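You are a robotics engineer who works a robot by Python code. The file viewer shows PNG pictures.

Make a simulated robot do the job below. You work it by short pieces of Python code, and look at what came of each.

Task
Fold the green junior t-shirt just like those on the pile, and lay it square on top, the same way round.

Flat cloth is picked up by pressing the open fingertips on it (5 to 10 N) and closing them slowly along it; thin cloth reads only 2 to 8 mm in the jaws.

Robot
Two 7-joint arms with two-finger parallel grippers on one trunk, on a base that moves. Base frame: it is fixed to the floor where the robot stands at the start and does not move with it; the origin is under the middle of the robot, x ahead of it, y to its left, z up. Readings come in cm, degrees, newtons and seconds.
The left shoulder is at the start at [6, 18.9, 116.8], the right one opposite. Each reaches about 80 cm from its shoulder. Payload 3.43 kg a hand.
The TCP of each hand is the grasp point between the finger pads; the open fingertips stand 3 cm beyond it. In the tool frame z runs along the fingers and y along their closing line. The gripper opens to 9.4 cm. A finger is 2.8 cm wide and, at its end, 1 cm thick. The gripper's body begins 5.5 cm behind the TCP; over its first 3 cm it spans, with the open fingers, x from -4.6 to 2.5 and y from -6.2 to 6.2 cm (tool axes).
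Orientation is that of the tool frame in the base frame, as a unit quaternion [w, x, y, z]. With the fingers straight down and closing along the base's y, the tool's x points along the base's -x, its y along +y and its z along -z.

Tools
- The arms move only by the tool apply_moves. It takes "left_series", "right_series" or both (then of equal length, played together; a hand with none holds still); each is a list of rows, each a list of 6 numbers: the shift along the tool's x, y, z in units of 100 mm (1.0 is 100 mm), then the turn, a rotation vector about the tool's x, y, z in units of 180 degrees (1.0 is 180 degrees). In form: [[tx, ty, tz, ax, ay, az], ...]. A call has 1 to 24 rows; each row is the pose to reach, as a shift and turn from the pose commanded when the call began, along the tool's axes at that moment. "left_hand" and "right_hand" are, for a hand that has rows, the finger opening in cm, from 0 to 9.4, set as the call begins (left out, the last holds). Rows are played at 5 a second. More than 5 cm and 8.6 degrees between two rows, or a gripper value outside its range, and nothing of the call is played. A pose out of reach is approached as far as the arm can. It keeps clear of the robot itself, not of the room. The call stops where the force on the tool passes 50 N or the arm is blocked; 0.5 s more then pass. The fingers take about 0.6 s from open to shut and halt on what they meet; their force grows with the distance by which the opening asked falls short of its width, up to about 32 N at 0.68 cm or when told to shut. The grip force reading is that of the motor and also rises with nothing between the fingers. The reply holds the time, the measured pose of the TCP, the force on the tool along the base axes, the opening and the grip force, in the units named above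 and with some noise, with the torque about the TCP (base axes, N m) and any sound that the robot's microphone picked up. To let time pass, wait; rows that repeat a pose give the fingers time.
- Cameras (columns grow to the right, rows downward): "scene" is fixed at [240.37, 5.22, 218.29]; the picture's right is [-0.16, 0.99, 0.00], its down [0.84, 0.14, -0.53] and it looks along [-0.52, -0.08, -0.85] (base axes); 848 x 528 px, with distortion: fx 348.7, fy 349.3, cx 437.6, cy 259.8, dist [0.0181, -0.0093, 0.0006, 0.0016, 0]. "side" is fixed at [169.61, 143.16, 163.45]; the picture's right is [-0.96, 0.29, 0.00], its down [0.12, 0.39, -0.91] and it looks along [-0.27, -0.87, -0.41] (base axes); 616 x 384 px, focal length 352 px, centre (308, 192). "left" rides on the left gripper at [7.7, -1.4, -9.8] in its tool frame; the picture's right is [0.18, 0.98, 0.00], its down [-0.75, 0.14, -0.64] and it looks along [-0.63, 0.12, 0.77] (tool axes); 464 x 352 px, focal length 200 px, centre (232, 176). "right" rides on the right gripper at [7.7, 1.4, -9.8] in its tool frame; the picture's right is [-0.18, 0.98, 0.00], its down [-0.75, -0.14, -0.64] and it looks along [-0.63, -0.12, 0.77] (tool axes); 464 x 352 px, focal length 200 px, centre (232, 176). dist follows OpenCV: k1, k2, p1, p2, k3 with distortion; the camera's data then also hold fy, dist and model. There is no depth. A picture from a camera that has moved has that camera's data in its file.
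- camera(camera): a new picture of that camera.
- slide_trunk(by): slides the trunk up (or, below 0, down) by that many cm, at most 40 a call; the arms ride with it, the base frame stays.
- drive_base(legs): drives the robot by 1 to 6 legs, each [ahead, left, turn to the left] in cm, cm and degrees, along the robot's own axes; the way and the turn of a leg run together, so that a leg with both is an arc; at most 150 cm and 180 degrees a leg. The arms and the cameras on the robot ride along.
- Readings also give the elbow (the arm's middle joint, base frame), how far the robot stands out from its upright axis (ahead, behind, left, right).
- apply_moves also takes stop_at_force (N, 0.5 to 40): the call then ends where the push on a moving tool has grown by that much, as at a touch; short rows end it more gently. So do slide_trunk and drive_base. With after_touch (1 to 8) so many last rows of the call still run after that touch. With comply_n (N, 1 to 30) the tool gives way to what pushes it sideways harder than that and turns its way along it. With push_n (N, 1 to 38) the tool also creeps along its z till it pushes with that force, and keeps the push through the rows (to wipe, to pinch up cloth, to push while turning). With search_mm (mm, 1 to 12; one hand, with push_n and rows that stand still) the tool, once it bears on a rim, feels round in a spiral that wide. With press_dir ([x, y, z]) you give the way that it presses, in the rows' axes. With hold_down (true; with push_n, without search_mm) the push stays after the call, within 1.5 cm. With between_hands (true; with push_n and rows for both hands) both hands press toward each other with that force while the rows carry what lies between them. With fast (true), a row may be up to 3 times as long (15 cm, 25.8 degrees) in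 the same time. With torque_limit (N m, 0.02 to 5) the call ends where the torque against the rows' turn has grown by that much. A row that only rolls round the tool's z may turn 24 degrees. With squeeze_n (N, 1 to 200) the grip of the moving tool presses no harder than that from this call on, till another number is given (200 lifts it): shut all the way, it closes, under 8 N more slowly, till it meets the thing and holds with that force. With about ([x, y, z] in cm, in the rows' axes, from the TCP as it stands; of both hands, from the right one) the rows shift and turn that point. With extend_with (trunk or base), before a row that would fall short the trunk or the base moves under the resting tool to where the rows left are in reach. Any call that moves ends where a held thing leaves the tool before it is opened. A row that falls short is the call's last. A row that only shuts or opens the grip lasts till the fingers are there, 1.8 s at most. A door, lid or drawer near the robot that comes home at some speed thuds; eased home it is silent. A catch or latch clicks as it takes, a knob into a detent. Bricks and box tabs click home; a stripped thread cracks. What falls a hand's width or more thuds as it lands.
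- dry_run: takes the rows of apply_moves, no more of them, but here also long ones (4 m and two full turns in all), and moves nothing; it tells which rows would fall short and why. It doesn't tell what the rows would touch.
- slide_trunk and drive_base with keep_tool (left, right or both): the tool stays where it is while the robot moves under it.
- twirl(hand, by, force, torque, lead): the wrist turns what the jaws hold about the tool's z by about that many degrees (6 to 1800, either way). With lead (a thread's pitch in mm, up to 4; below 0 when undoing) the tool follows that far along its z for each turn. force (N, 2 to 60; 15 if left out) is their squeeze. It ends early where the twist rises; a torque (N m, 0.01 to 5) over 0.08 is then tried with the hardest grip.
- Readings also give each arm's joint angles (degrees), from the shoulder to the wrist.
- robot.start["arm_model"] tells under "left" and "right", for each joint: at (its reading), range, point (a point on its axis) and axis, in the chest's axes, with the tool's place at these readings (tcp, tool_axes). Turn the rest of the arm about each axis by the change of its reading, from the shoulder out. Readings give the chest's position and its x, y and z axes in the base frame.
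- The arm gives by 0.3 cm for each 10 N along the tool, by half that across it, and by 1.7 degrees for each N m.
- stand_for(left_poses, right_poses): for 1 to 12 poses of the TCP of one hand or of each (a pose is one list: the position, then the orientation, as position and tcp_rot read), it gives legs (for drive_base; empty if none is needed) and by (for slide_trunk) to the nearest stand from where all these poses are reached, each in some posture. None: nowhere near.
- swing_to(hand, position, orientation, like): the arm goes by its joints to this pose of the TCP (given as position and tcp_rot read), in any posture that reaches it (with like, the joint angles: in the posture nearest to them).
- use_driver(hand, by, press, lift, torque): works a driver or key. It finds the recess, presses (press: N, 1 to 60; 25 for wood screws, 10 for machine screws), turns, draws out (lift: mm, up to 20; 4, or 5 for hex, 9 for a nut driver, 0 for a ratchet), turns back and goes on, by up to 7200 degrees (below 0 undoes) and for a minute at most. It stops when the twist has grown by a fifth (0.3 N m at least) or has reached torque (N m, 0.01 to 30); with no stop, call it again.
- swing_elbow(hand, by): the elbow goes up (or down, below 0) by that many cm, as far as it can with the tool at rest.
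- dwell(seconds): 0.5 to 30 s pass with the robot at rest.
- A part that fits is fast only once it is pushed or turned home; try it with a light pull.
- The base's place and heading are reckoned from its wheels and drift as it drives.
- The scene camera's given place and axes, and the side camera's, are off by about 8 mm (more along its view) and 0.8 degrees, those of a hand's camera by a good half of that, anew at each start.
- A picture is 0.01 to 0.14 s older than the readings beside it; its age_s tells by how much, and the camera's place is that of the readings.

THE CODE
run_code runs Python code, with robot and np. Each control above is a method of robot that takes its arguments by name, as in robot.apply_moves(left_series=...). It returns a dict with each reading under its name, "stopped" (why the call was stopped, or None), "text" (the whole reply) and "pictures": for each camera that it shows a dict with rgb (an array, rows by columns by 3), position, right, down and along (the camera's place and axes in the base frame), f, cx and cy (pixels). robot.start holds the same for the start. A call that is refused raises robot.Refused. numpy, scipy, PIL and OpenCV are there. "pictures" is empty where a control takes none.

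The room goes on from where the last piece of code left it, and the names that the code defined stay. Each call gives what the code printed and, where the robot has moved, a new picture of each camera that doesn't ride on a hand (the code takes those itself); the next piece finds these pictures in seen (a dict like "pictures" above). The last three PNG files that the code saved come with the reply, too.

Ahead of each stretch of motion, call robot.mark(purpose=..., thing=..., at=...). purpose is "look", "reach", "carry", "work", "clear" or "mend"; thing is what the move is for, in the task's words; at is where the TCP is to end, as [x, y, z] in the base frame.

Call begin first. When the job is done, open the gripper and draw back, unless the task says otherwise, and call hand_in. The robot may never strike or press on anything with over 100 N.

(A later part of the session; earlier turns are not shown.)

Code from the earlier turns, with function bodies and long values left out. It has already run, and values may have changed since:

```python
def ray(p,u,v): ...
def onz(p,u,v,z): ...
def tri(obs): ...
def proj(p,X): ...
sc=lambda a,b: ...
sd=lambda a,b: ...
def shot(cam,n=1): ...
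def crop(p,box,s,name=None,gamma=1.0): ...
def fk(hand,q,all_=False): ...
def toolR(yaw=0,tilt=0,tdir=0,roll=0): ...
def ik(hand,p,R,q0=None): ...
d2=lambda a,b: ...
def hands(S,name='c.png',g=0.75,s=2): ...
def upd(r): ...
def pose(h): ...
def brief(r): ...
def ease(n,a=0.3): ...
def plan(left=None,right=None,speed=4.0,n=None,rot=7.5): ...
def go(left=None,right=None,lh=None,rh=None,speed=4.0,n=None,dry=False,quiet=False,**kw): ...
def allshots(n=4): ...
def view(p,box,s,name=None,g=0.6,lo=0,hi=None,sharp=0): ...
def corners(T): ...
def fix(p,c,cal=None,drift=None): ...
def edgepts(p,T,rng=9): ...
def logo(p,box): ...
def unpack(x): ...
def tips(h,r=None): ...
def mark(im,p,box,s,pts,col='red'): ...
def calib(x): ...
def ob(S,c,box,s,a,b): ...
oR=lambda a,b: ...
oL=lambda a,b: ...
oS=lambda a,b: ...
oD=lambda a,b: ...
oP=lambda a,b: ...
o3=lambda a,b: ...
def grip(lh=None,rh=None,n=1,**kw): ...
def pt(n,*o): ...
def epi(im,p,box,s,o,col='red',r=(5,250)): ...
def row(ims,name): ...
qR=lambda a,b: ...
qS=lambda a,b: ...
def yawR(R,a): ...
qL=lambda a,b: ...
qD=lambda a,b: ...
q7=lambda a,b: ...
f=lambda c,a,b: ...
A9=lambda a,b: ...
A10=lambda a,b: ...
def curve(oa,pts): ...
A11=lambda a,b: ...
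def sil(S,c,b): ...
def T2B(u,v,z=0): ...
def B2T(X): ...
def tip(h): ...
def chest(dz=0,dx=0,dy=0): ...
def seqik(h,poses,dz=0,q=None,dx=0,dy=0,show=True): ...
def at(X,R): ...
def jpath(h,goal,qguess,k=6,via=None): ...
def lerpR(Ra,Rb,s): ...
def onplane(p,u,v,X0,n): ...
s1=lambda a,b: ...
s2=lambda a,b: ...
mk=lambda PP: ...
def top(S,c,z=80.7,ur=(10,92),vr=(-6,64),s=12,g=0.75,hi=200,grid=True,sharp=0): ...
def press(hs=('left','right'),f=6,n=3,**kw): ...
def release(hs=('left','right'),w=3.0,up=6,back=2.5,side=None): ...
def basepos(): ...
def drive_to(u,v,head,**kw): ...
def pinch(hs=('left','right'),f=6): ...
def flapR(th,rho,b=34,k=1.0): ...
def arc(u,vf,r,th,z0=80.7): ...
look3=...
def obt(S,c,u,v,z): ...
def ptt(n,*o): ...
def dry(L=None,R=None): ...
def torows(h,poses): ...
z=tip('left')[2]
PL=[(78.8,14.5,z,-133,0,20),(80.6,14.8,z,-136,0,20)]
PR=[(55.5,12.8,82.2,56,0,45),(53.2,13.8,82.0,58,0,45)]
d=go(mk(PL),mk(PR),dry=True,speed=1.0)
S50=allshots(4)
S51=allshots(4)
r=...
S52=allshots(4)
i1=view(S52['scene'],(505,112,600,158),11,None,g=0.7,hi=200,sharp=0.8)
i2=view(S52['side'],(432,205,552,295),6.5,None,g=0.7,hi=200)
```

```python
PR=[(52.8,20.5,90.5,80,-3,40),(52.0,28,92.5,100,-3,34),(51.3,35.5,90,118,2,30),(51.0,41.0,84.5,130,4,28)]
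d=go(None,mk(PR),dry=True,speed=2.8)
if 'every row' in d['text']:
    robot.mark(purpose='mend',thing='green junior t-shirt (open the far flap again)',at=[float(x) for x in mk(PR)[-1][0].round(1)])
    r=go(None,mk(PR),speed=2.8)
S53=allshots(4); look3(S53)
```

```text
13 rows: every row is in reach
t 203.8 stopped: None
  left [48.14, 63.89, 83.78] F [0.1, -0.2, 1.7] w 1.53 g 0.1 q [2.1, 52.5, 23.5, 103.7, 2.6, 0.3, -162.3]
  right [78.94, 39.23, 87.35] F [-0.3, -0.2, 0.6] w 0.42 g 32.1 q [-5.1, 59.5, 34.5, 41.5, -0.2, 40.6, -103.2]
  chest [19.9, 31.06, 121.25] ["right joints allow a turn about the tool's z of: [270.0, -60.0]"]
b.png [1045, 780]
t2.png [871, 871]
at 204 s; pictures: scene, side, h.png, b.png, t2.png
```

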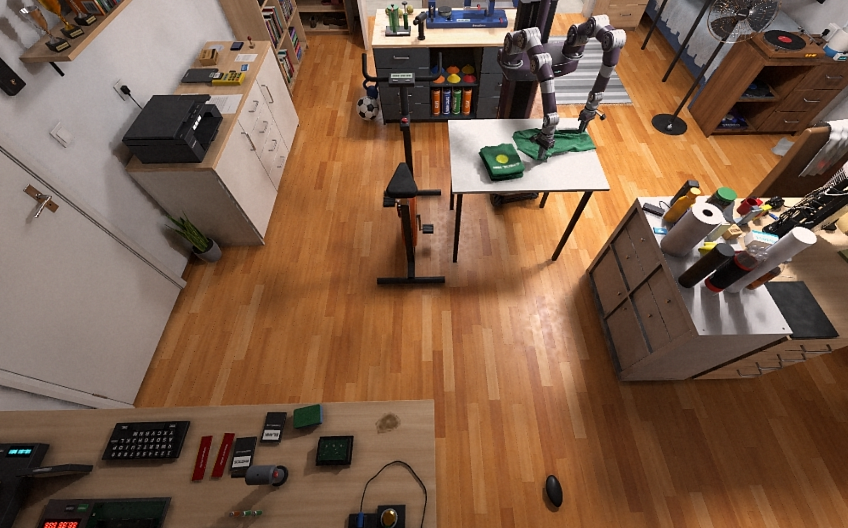

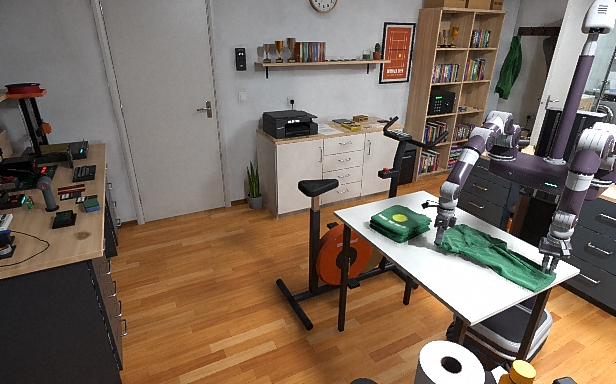

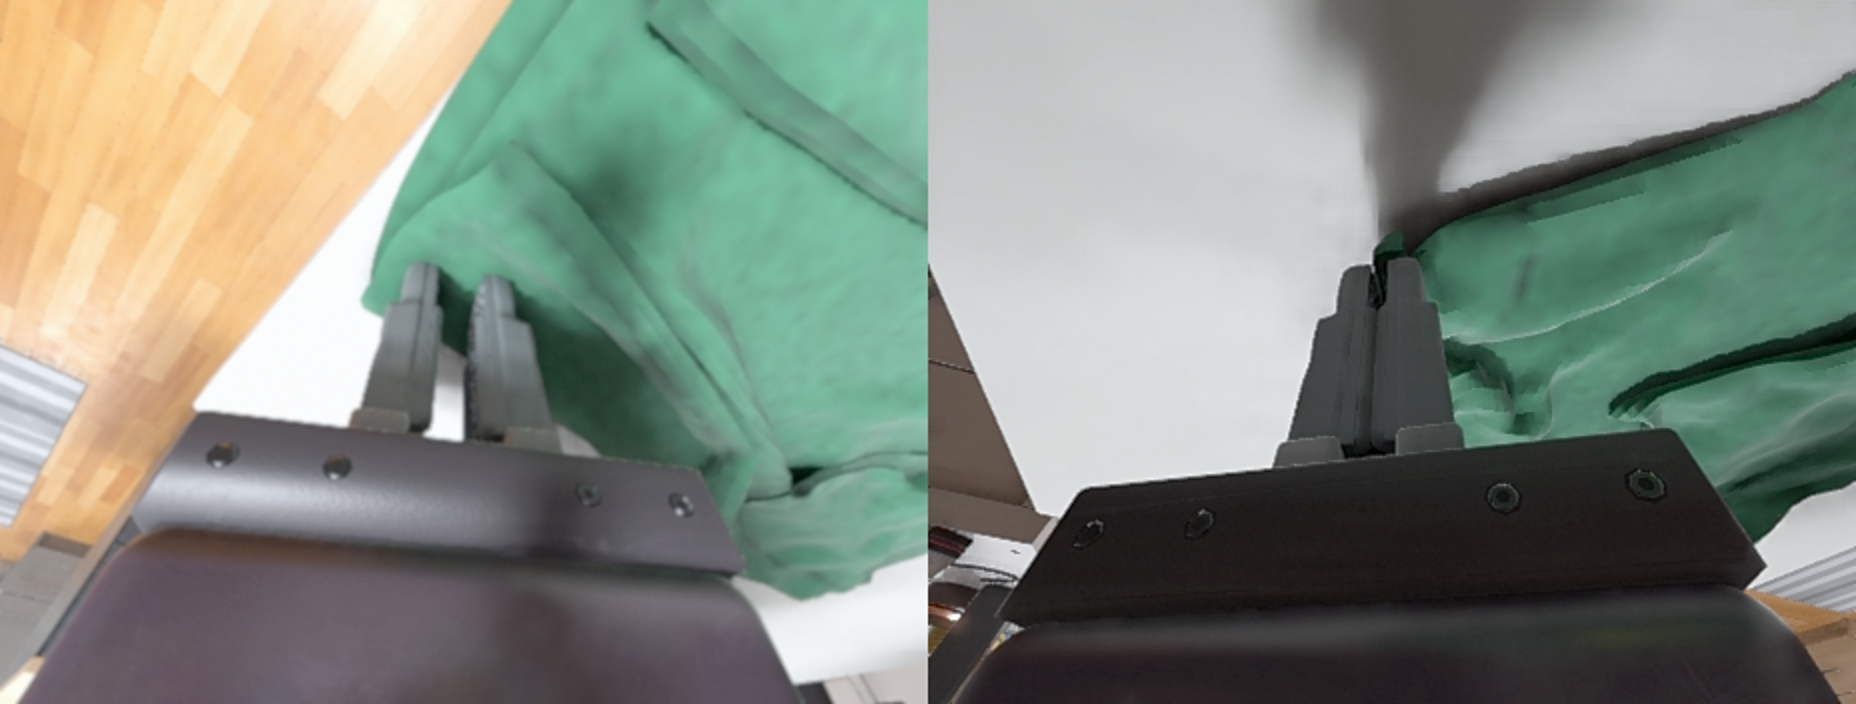

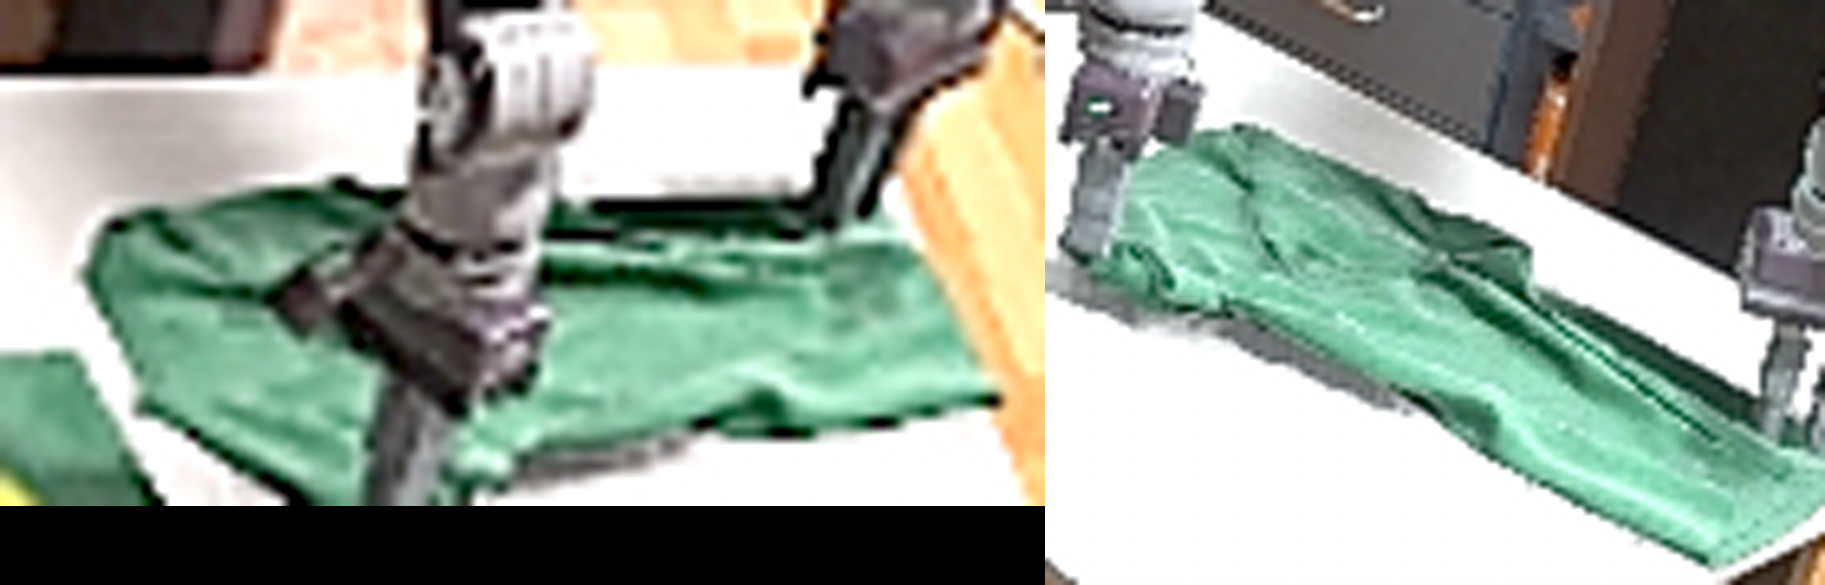

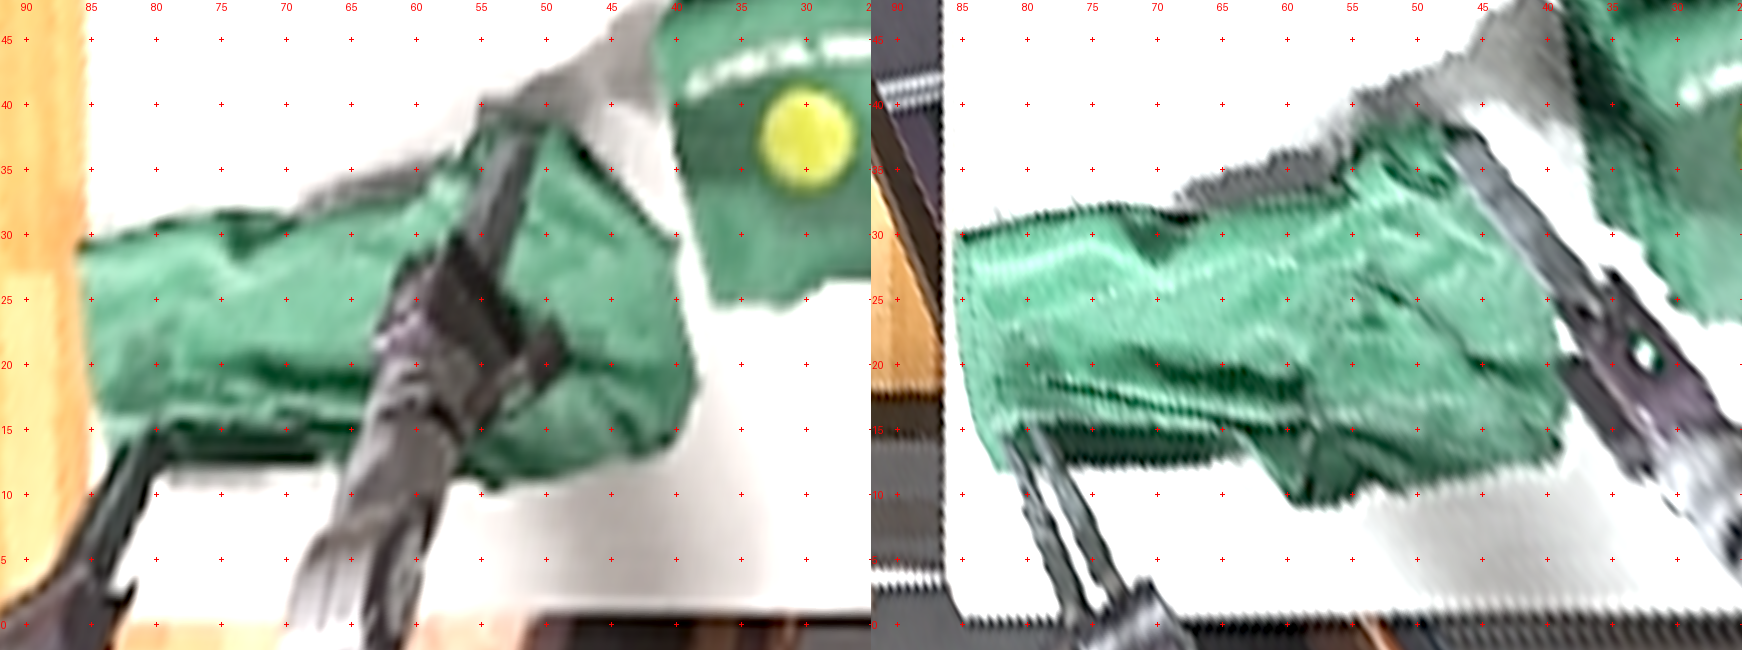

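```python
PL=[(79.8,14.6,85,-138,0,20),(70,13.5,88.5,-148,0,10),(61,12.0,88,-160,0,0)]
d=go(mk(PL),None,dry=True,speed=3.2)
if 'every row' in d['text']:
    robot.mark(purpose='mend',thing='green junior t-shirt (reach for the bunched near fold)',at=[float(x) for x in mk(PL)[-1][0].round(1)])
    r=go(mk(PL),None,speed=3.2)
S54=allshots(5); look3(S54)
view(S54['left'],(0,0,464,260),4,'h.png',g=0.8,hi=210,sharp=0.5)
top(S54,'left',81.5,(34,80),(2,36),26,hi=190).save('b.png')
```

```text
9 rows: every row is in reach
t 206.4 stopped: None
  left [48.74, 44.03, 90.96] F [0.0, -0.2, 0.5] w 1.53 g 0.0 q [-34.2, 38.3, 23.2, 114.1, -0.7, 4.2, -146.9]
  right [78.94, 39.2, 87.33] F [-0.2, -0.1, 0.5] w 0.42 g 31.5 q [-5.2, 59.5, 34.4, 41.4, -0.1, 40.6, -103.1]
  chest [19.9, 30.99, 121.26] ["left joints allow a turn about the tool's z of: [40.0, -320.0]"]
b.png [1045, 780]
t2.png [871, 871]
at 206 s; pictures: scene, side, t2.png, h.png, b.png
```

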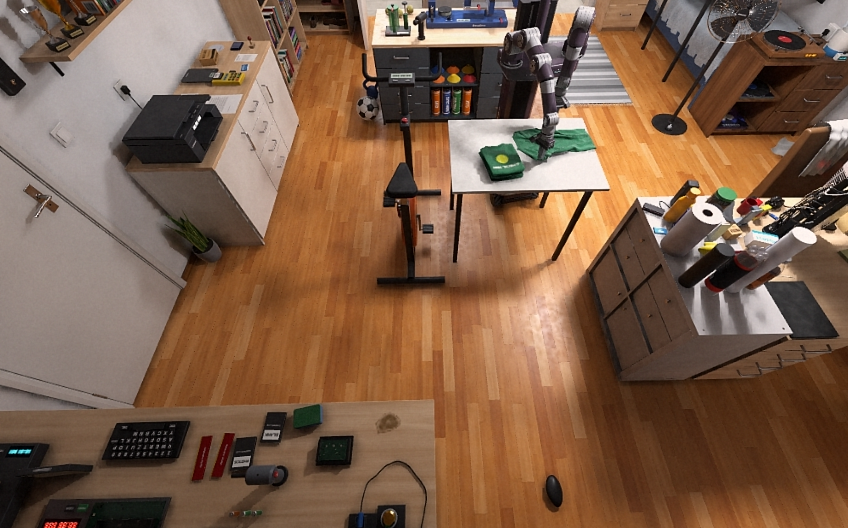

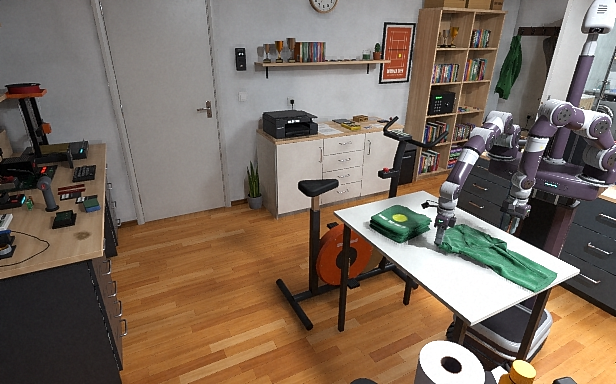

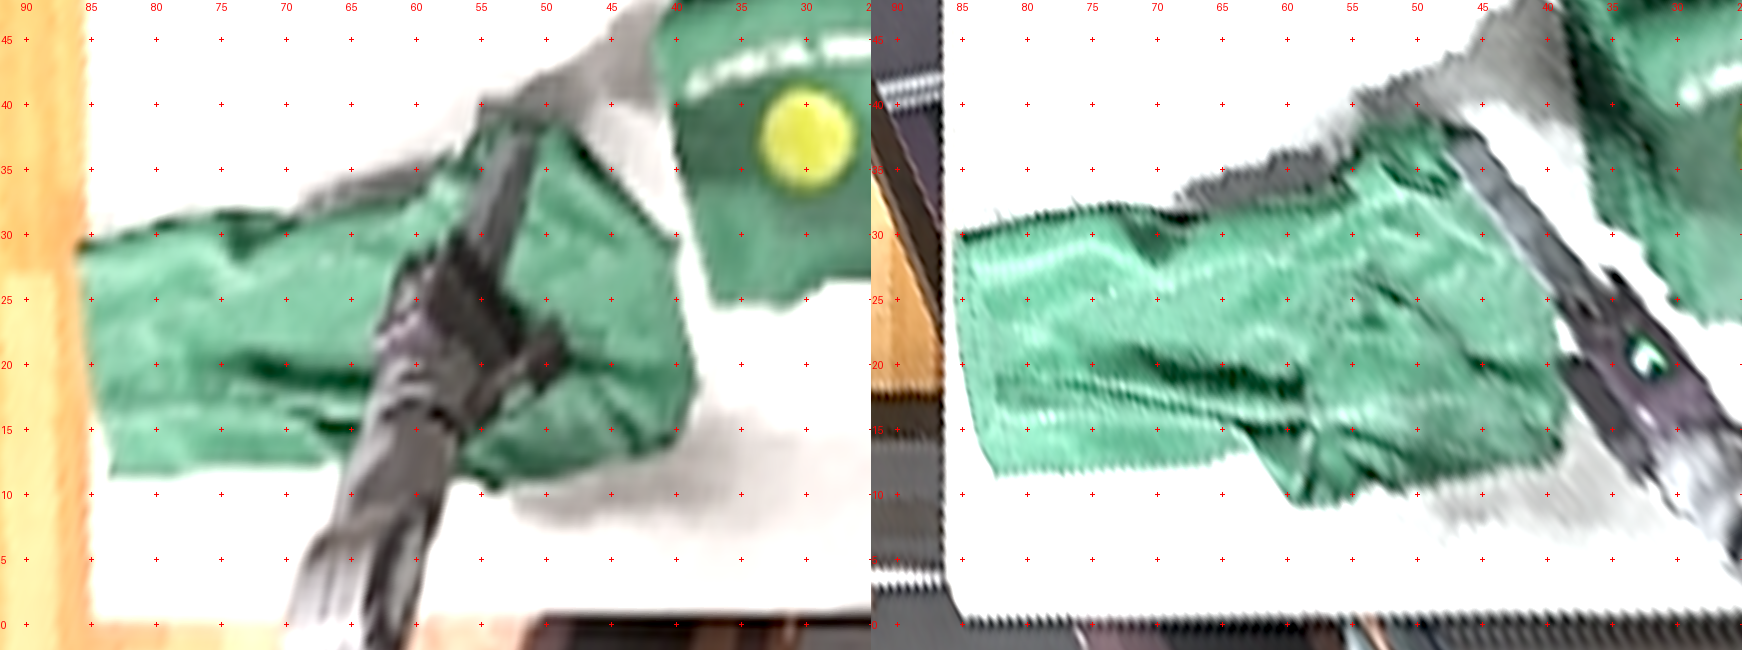

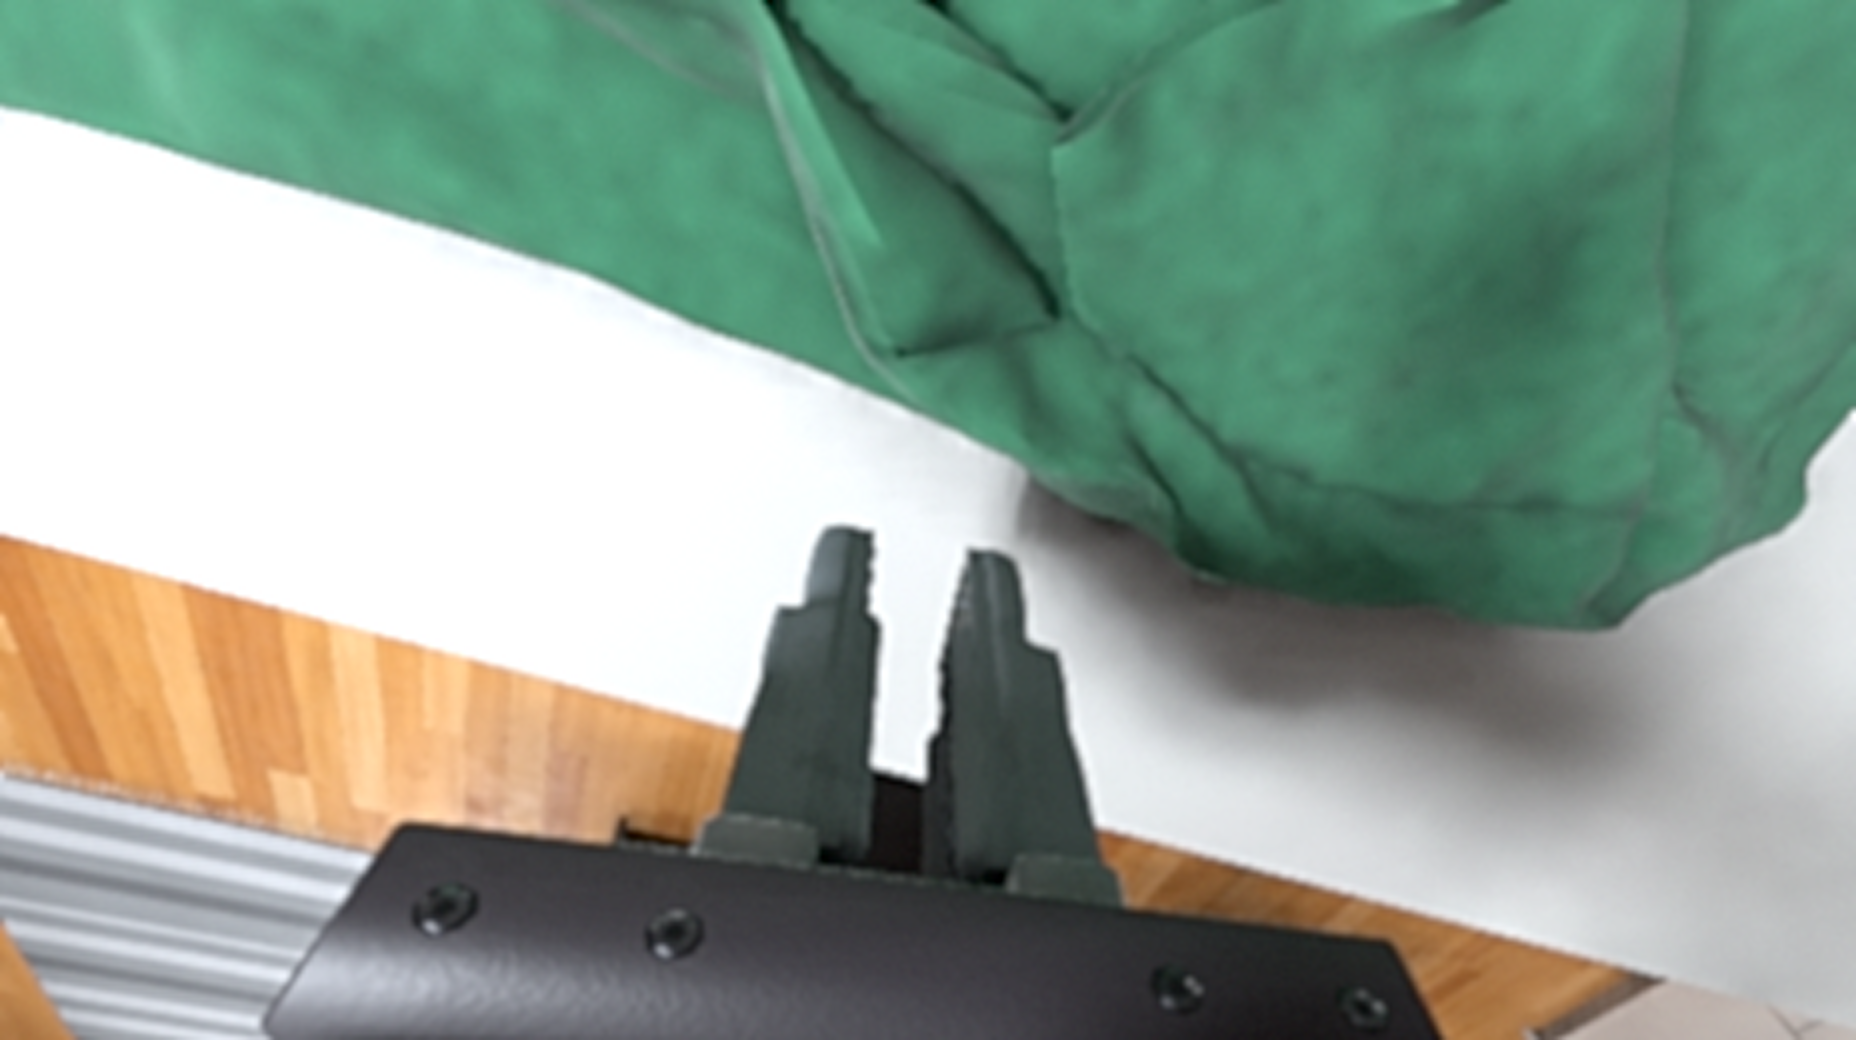

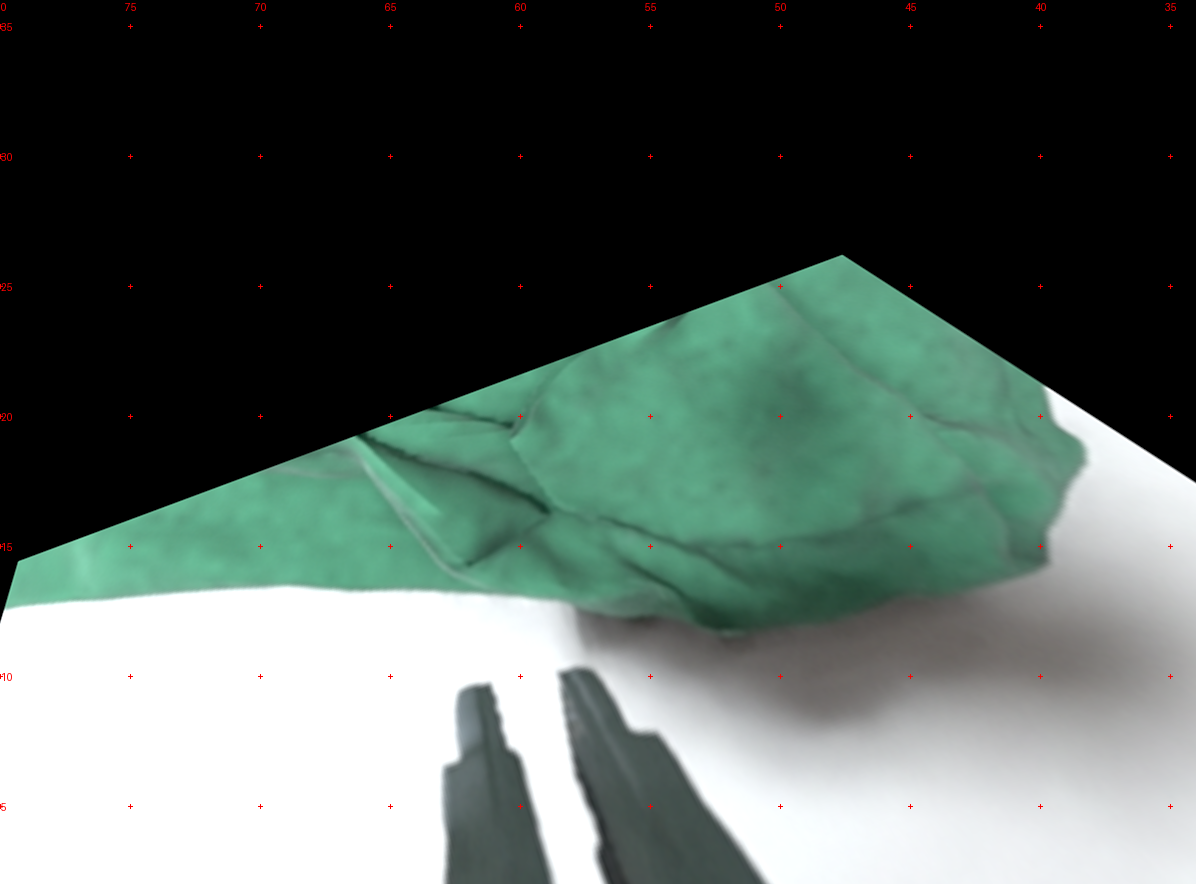

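```python
PL=[(56,12.6,85.5,-166,0,0),(54,12.8,81.1,-168,0,0)]
d=go(mk(PL+[(54,9.8,80.8,-168,0,0)]),None,dry=True,speed=2.4)
if 'every row' in d['text']:
    robot.mark(purpose='mend',thing='green junior t-shirt (pull the lengthwise pleat out)',at=[float(x) for x in T2B(54,10,83.7).round(1)])
    r=go(mk(PL),None,speed=2.4,lh=8.0,quiet=True)
    r=press(('left',),4,8)
    z=tip('left')[2]-0.03
    r=go(mk([(54,10.2,z,-168,0,0)]),mk([(50.7,42.8,82.6,130,4,28)]),speed=0.8)
S55=allshots(5); look3(S55)
```

```text
7 rows: every row is in reach
t 210.0 stopped: None
  left [50.86, 37.35, 83.84] F [-0.1, -0.2, 2.1] w 8.01 g 0.2 q [-44.3, 54.0, 22.2, 98.4, -3.2, 5.3, -142.2]
  right [78.95, 39.15, 87.36] F [-0.3, -0.3, 0.6] w 0.42 g 31.6 q [-5.2, 59.5, 34.4, 41.4, -0.1, 40.6, -103.1]
  chest [19.89, 30.94, 121.26] ["left joints allow a turn about the tool's z of: [30.0, -320.0]"]
  tips [('left', array([54. , 12.9]), np.float64(80.84))]
t 211.2 stopped: None
  left [48.26, 36.94, 83.67] F [0.7, -0.1, 1.3] w 8.01 g 0.1 q [-46.5, 52.6, 23.9, 102.7, -3.0, 0.3, -140.2]
  right [80.73, 39.22, 85.61] F [-0.6, 0.0, 0.5] w 0.42 g 32.4 q [-4.4, 68.0, 29.0, 35.3, 0.0, 43.7, -103.9]
  chest [19.94, 30.94, 121.27] ["left joints allow a turn about the tool's z of: [190.0, -360.0]", "right joints allow a turn about the tool's z of: [270.0, -60.0]"]
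b.png [1045, 780]
t2.png [871, 871]
at 211 s; pictures: scene, side, h.png, b.png, t2.png
```

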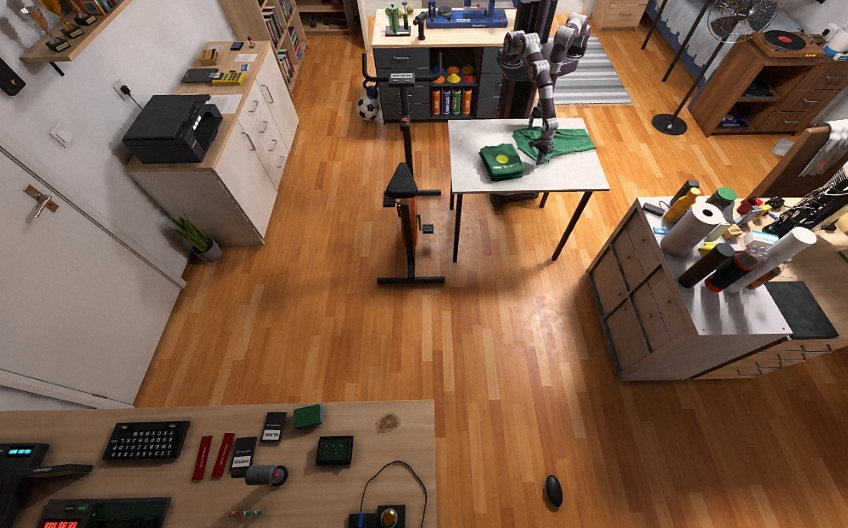

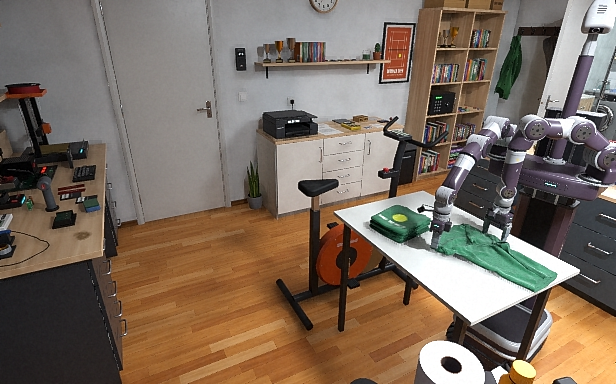

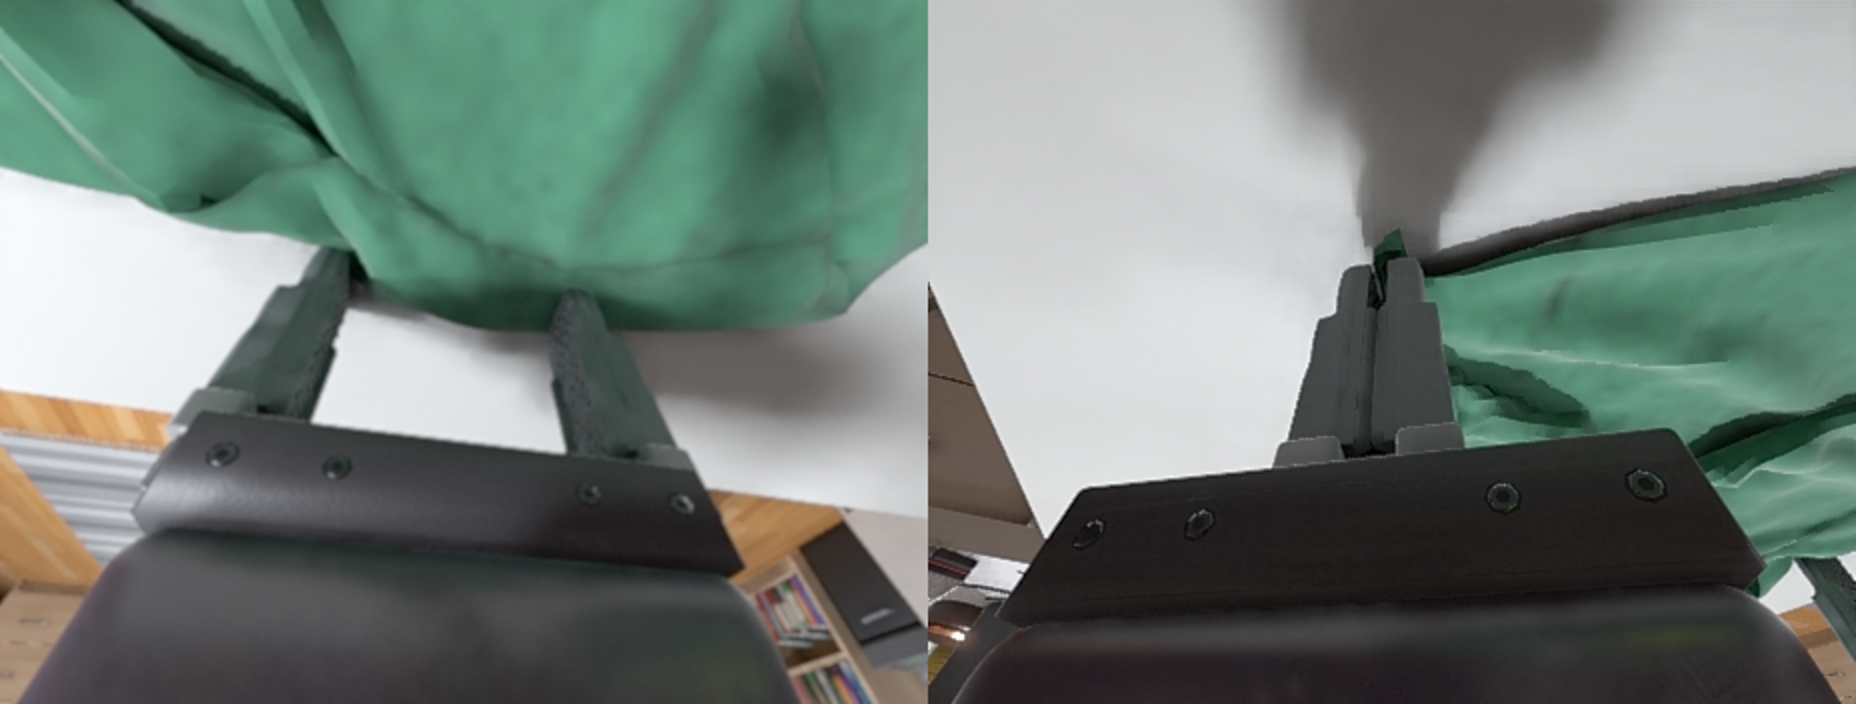

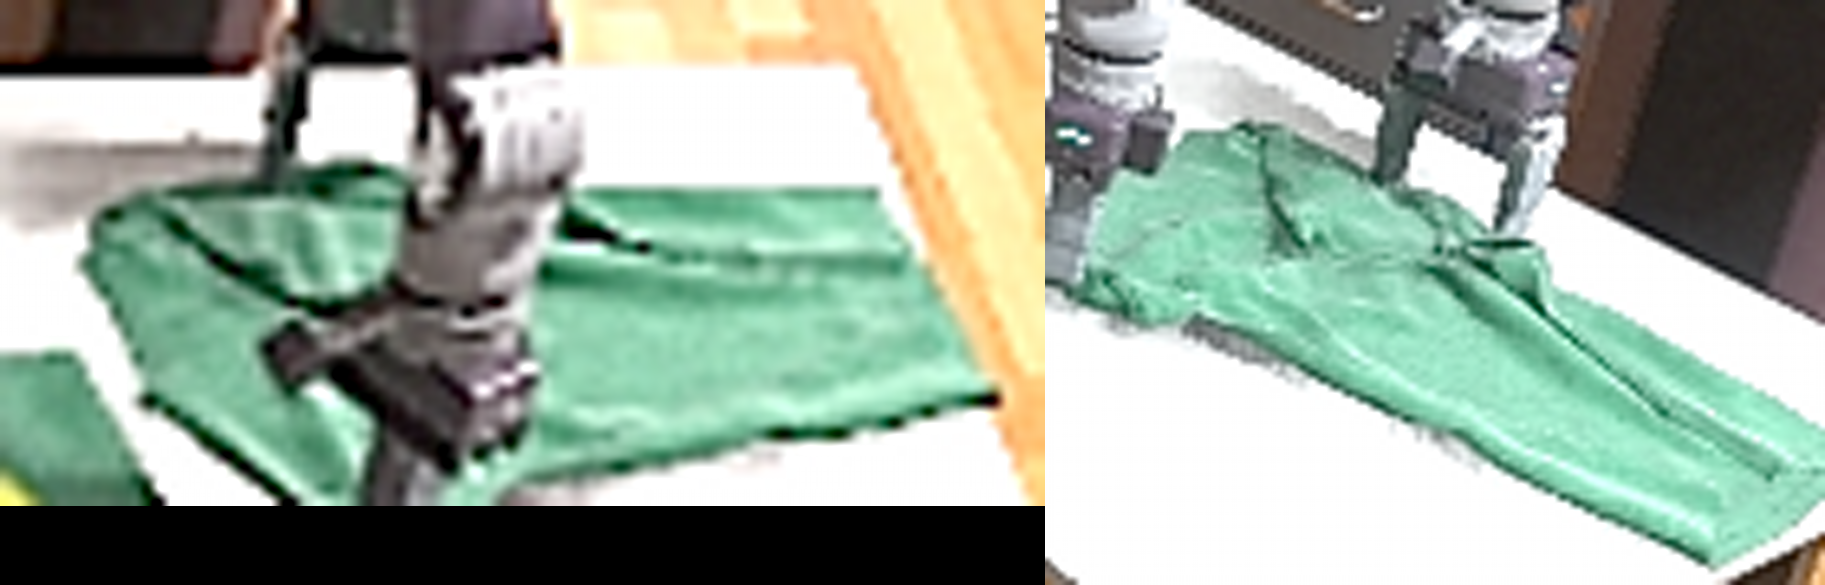

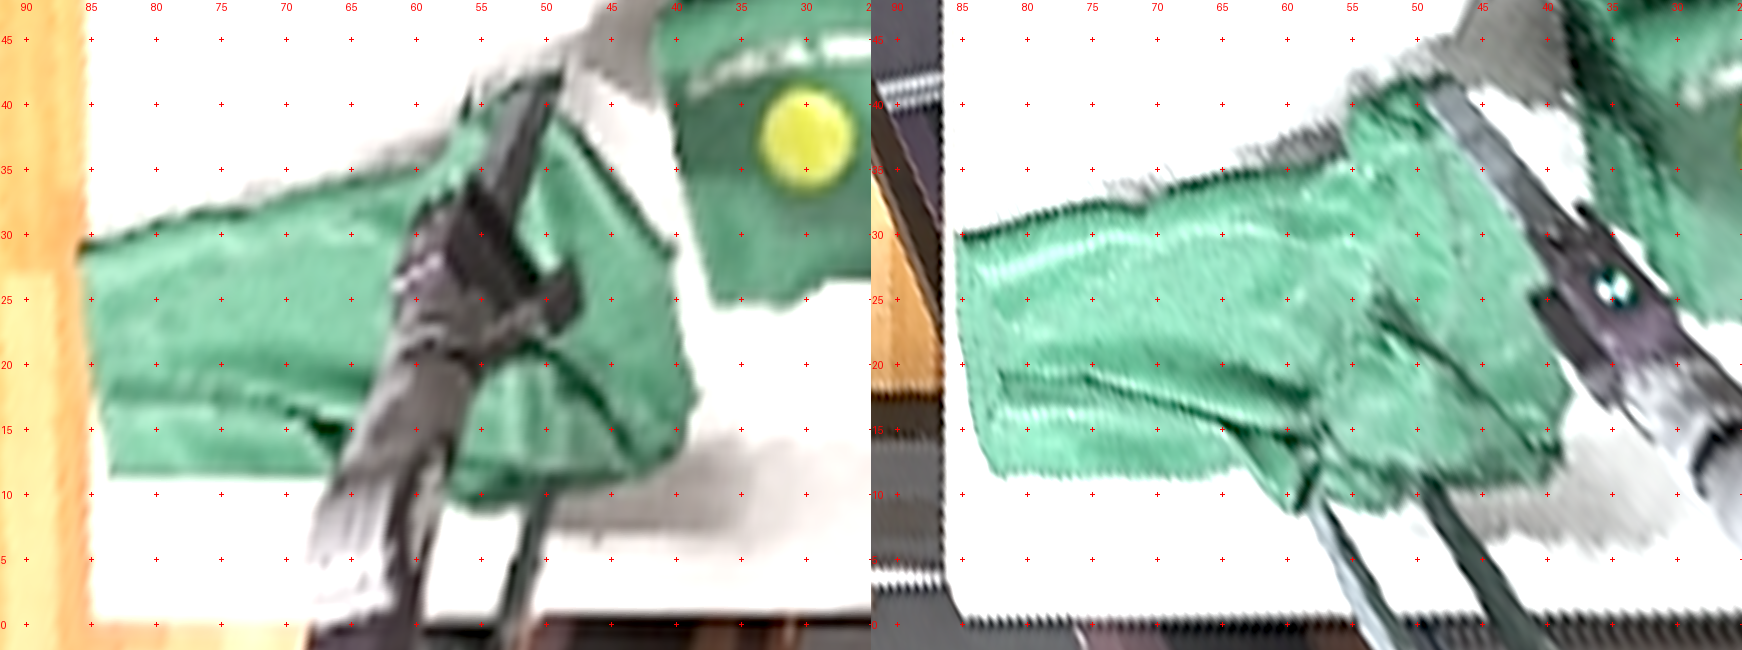

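```python
PL=[(54.5,9.6,83.6,-168,0,0),(58.5,10.6,85.2,-164,0,0),(63.2,12.2,83.8,-160,0,0),(63.4,12.6,81.1,-160,0,0)]
d=go(mk(PL),None,dry=True,speed=2.4)
d2=go(None,mk([(50.5,45.5,82.4,130,14,27)]),dry=True)
if 'every row' in d['text'] and 'every row' in d2['text']:
    robot.mark(purpose='mend',thing='green junior t-shirt (pull the last pleat out)',at=[float(x) for x in T2B(63.4,12,83.7).round(1)])
    r=go(mk(PL),None,speed=2.4,lh=3.0,quiet=True)
    r=press(('left',),5,10)
    z=tip('left')[2]-0.02
    r=go(mk([(63.5,12.0,z,-160,0,0)]),mk([(50.5,45.5,82.4,130,14,27)]),speed=0.8)
S56=allshots(5); look3(S56)
```

```text
8 rows: every row is in reach
2 rows: every row is in reach
t 215.4 stopped: None
  left [48.94, 46.64, 83.83] F [-0.7, 0.5, 4.8] w 2.97 g 0.0 q [-29.5, 41.8, 41.9, 95.2, -14.4, 0.8, -137.8]
  right [80.72, 39.28, 85.66] F [-0.4, 0.0, 0.6] w 0.42 g 32.0 q [-4.4, 67.9, 29.0, 35.3, -0.1, 43.7, -103.9]
  chest [19.89, 30.99, 121.27] ["left joints allow a turn about the tool's z of: [180.0, -360.0]"]
  tips [('left', array([63.5, 12.6]), np.float64(80.83))]
t 216.7 stopped: None
  left [48.48, 46.55, 83.84] F [1.3, 0.1, 5.0] w 2.97 g 0.1 q [-29.5, 42.1, 41.3, 96.7, -14.5, -0.4, -137.5]
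  right [83.02, 39.32, 85.26] F [-1.2, -0.5, 0.7] w 0.42 g 31.5 q [-3.2, 64.6, 34.3, 36.9, 1.2, 30.1, -105.9]
  chest [19.93, 30.96, 121.27] ["left joints allow a turn about the tool's z of: [180.0, -360.0]", "right joints allow a turn about the tool's z of: [270.0, -60.0]"]
b.png [1045, 780]
t2.png [871, 871]
at 217 s; pictures: scene, side, h.png, b.png, t2.png
```

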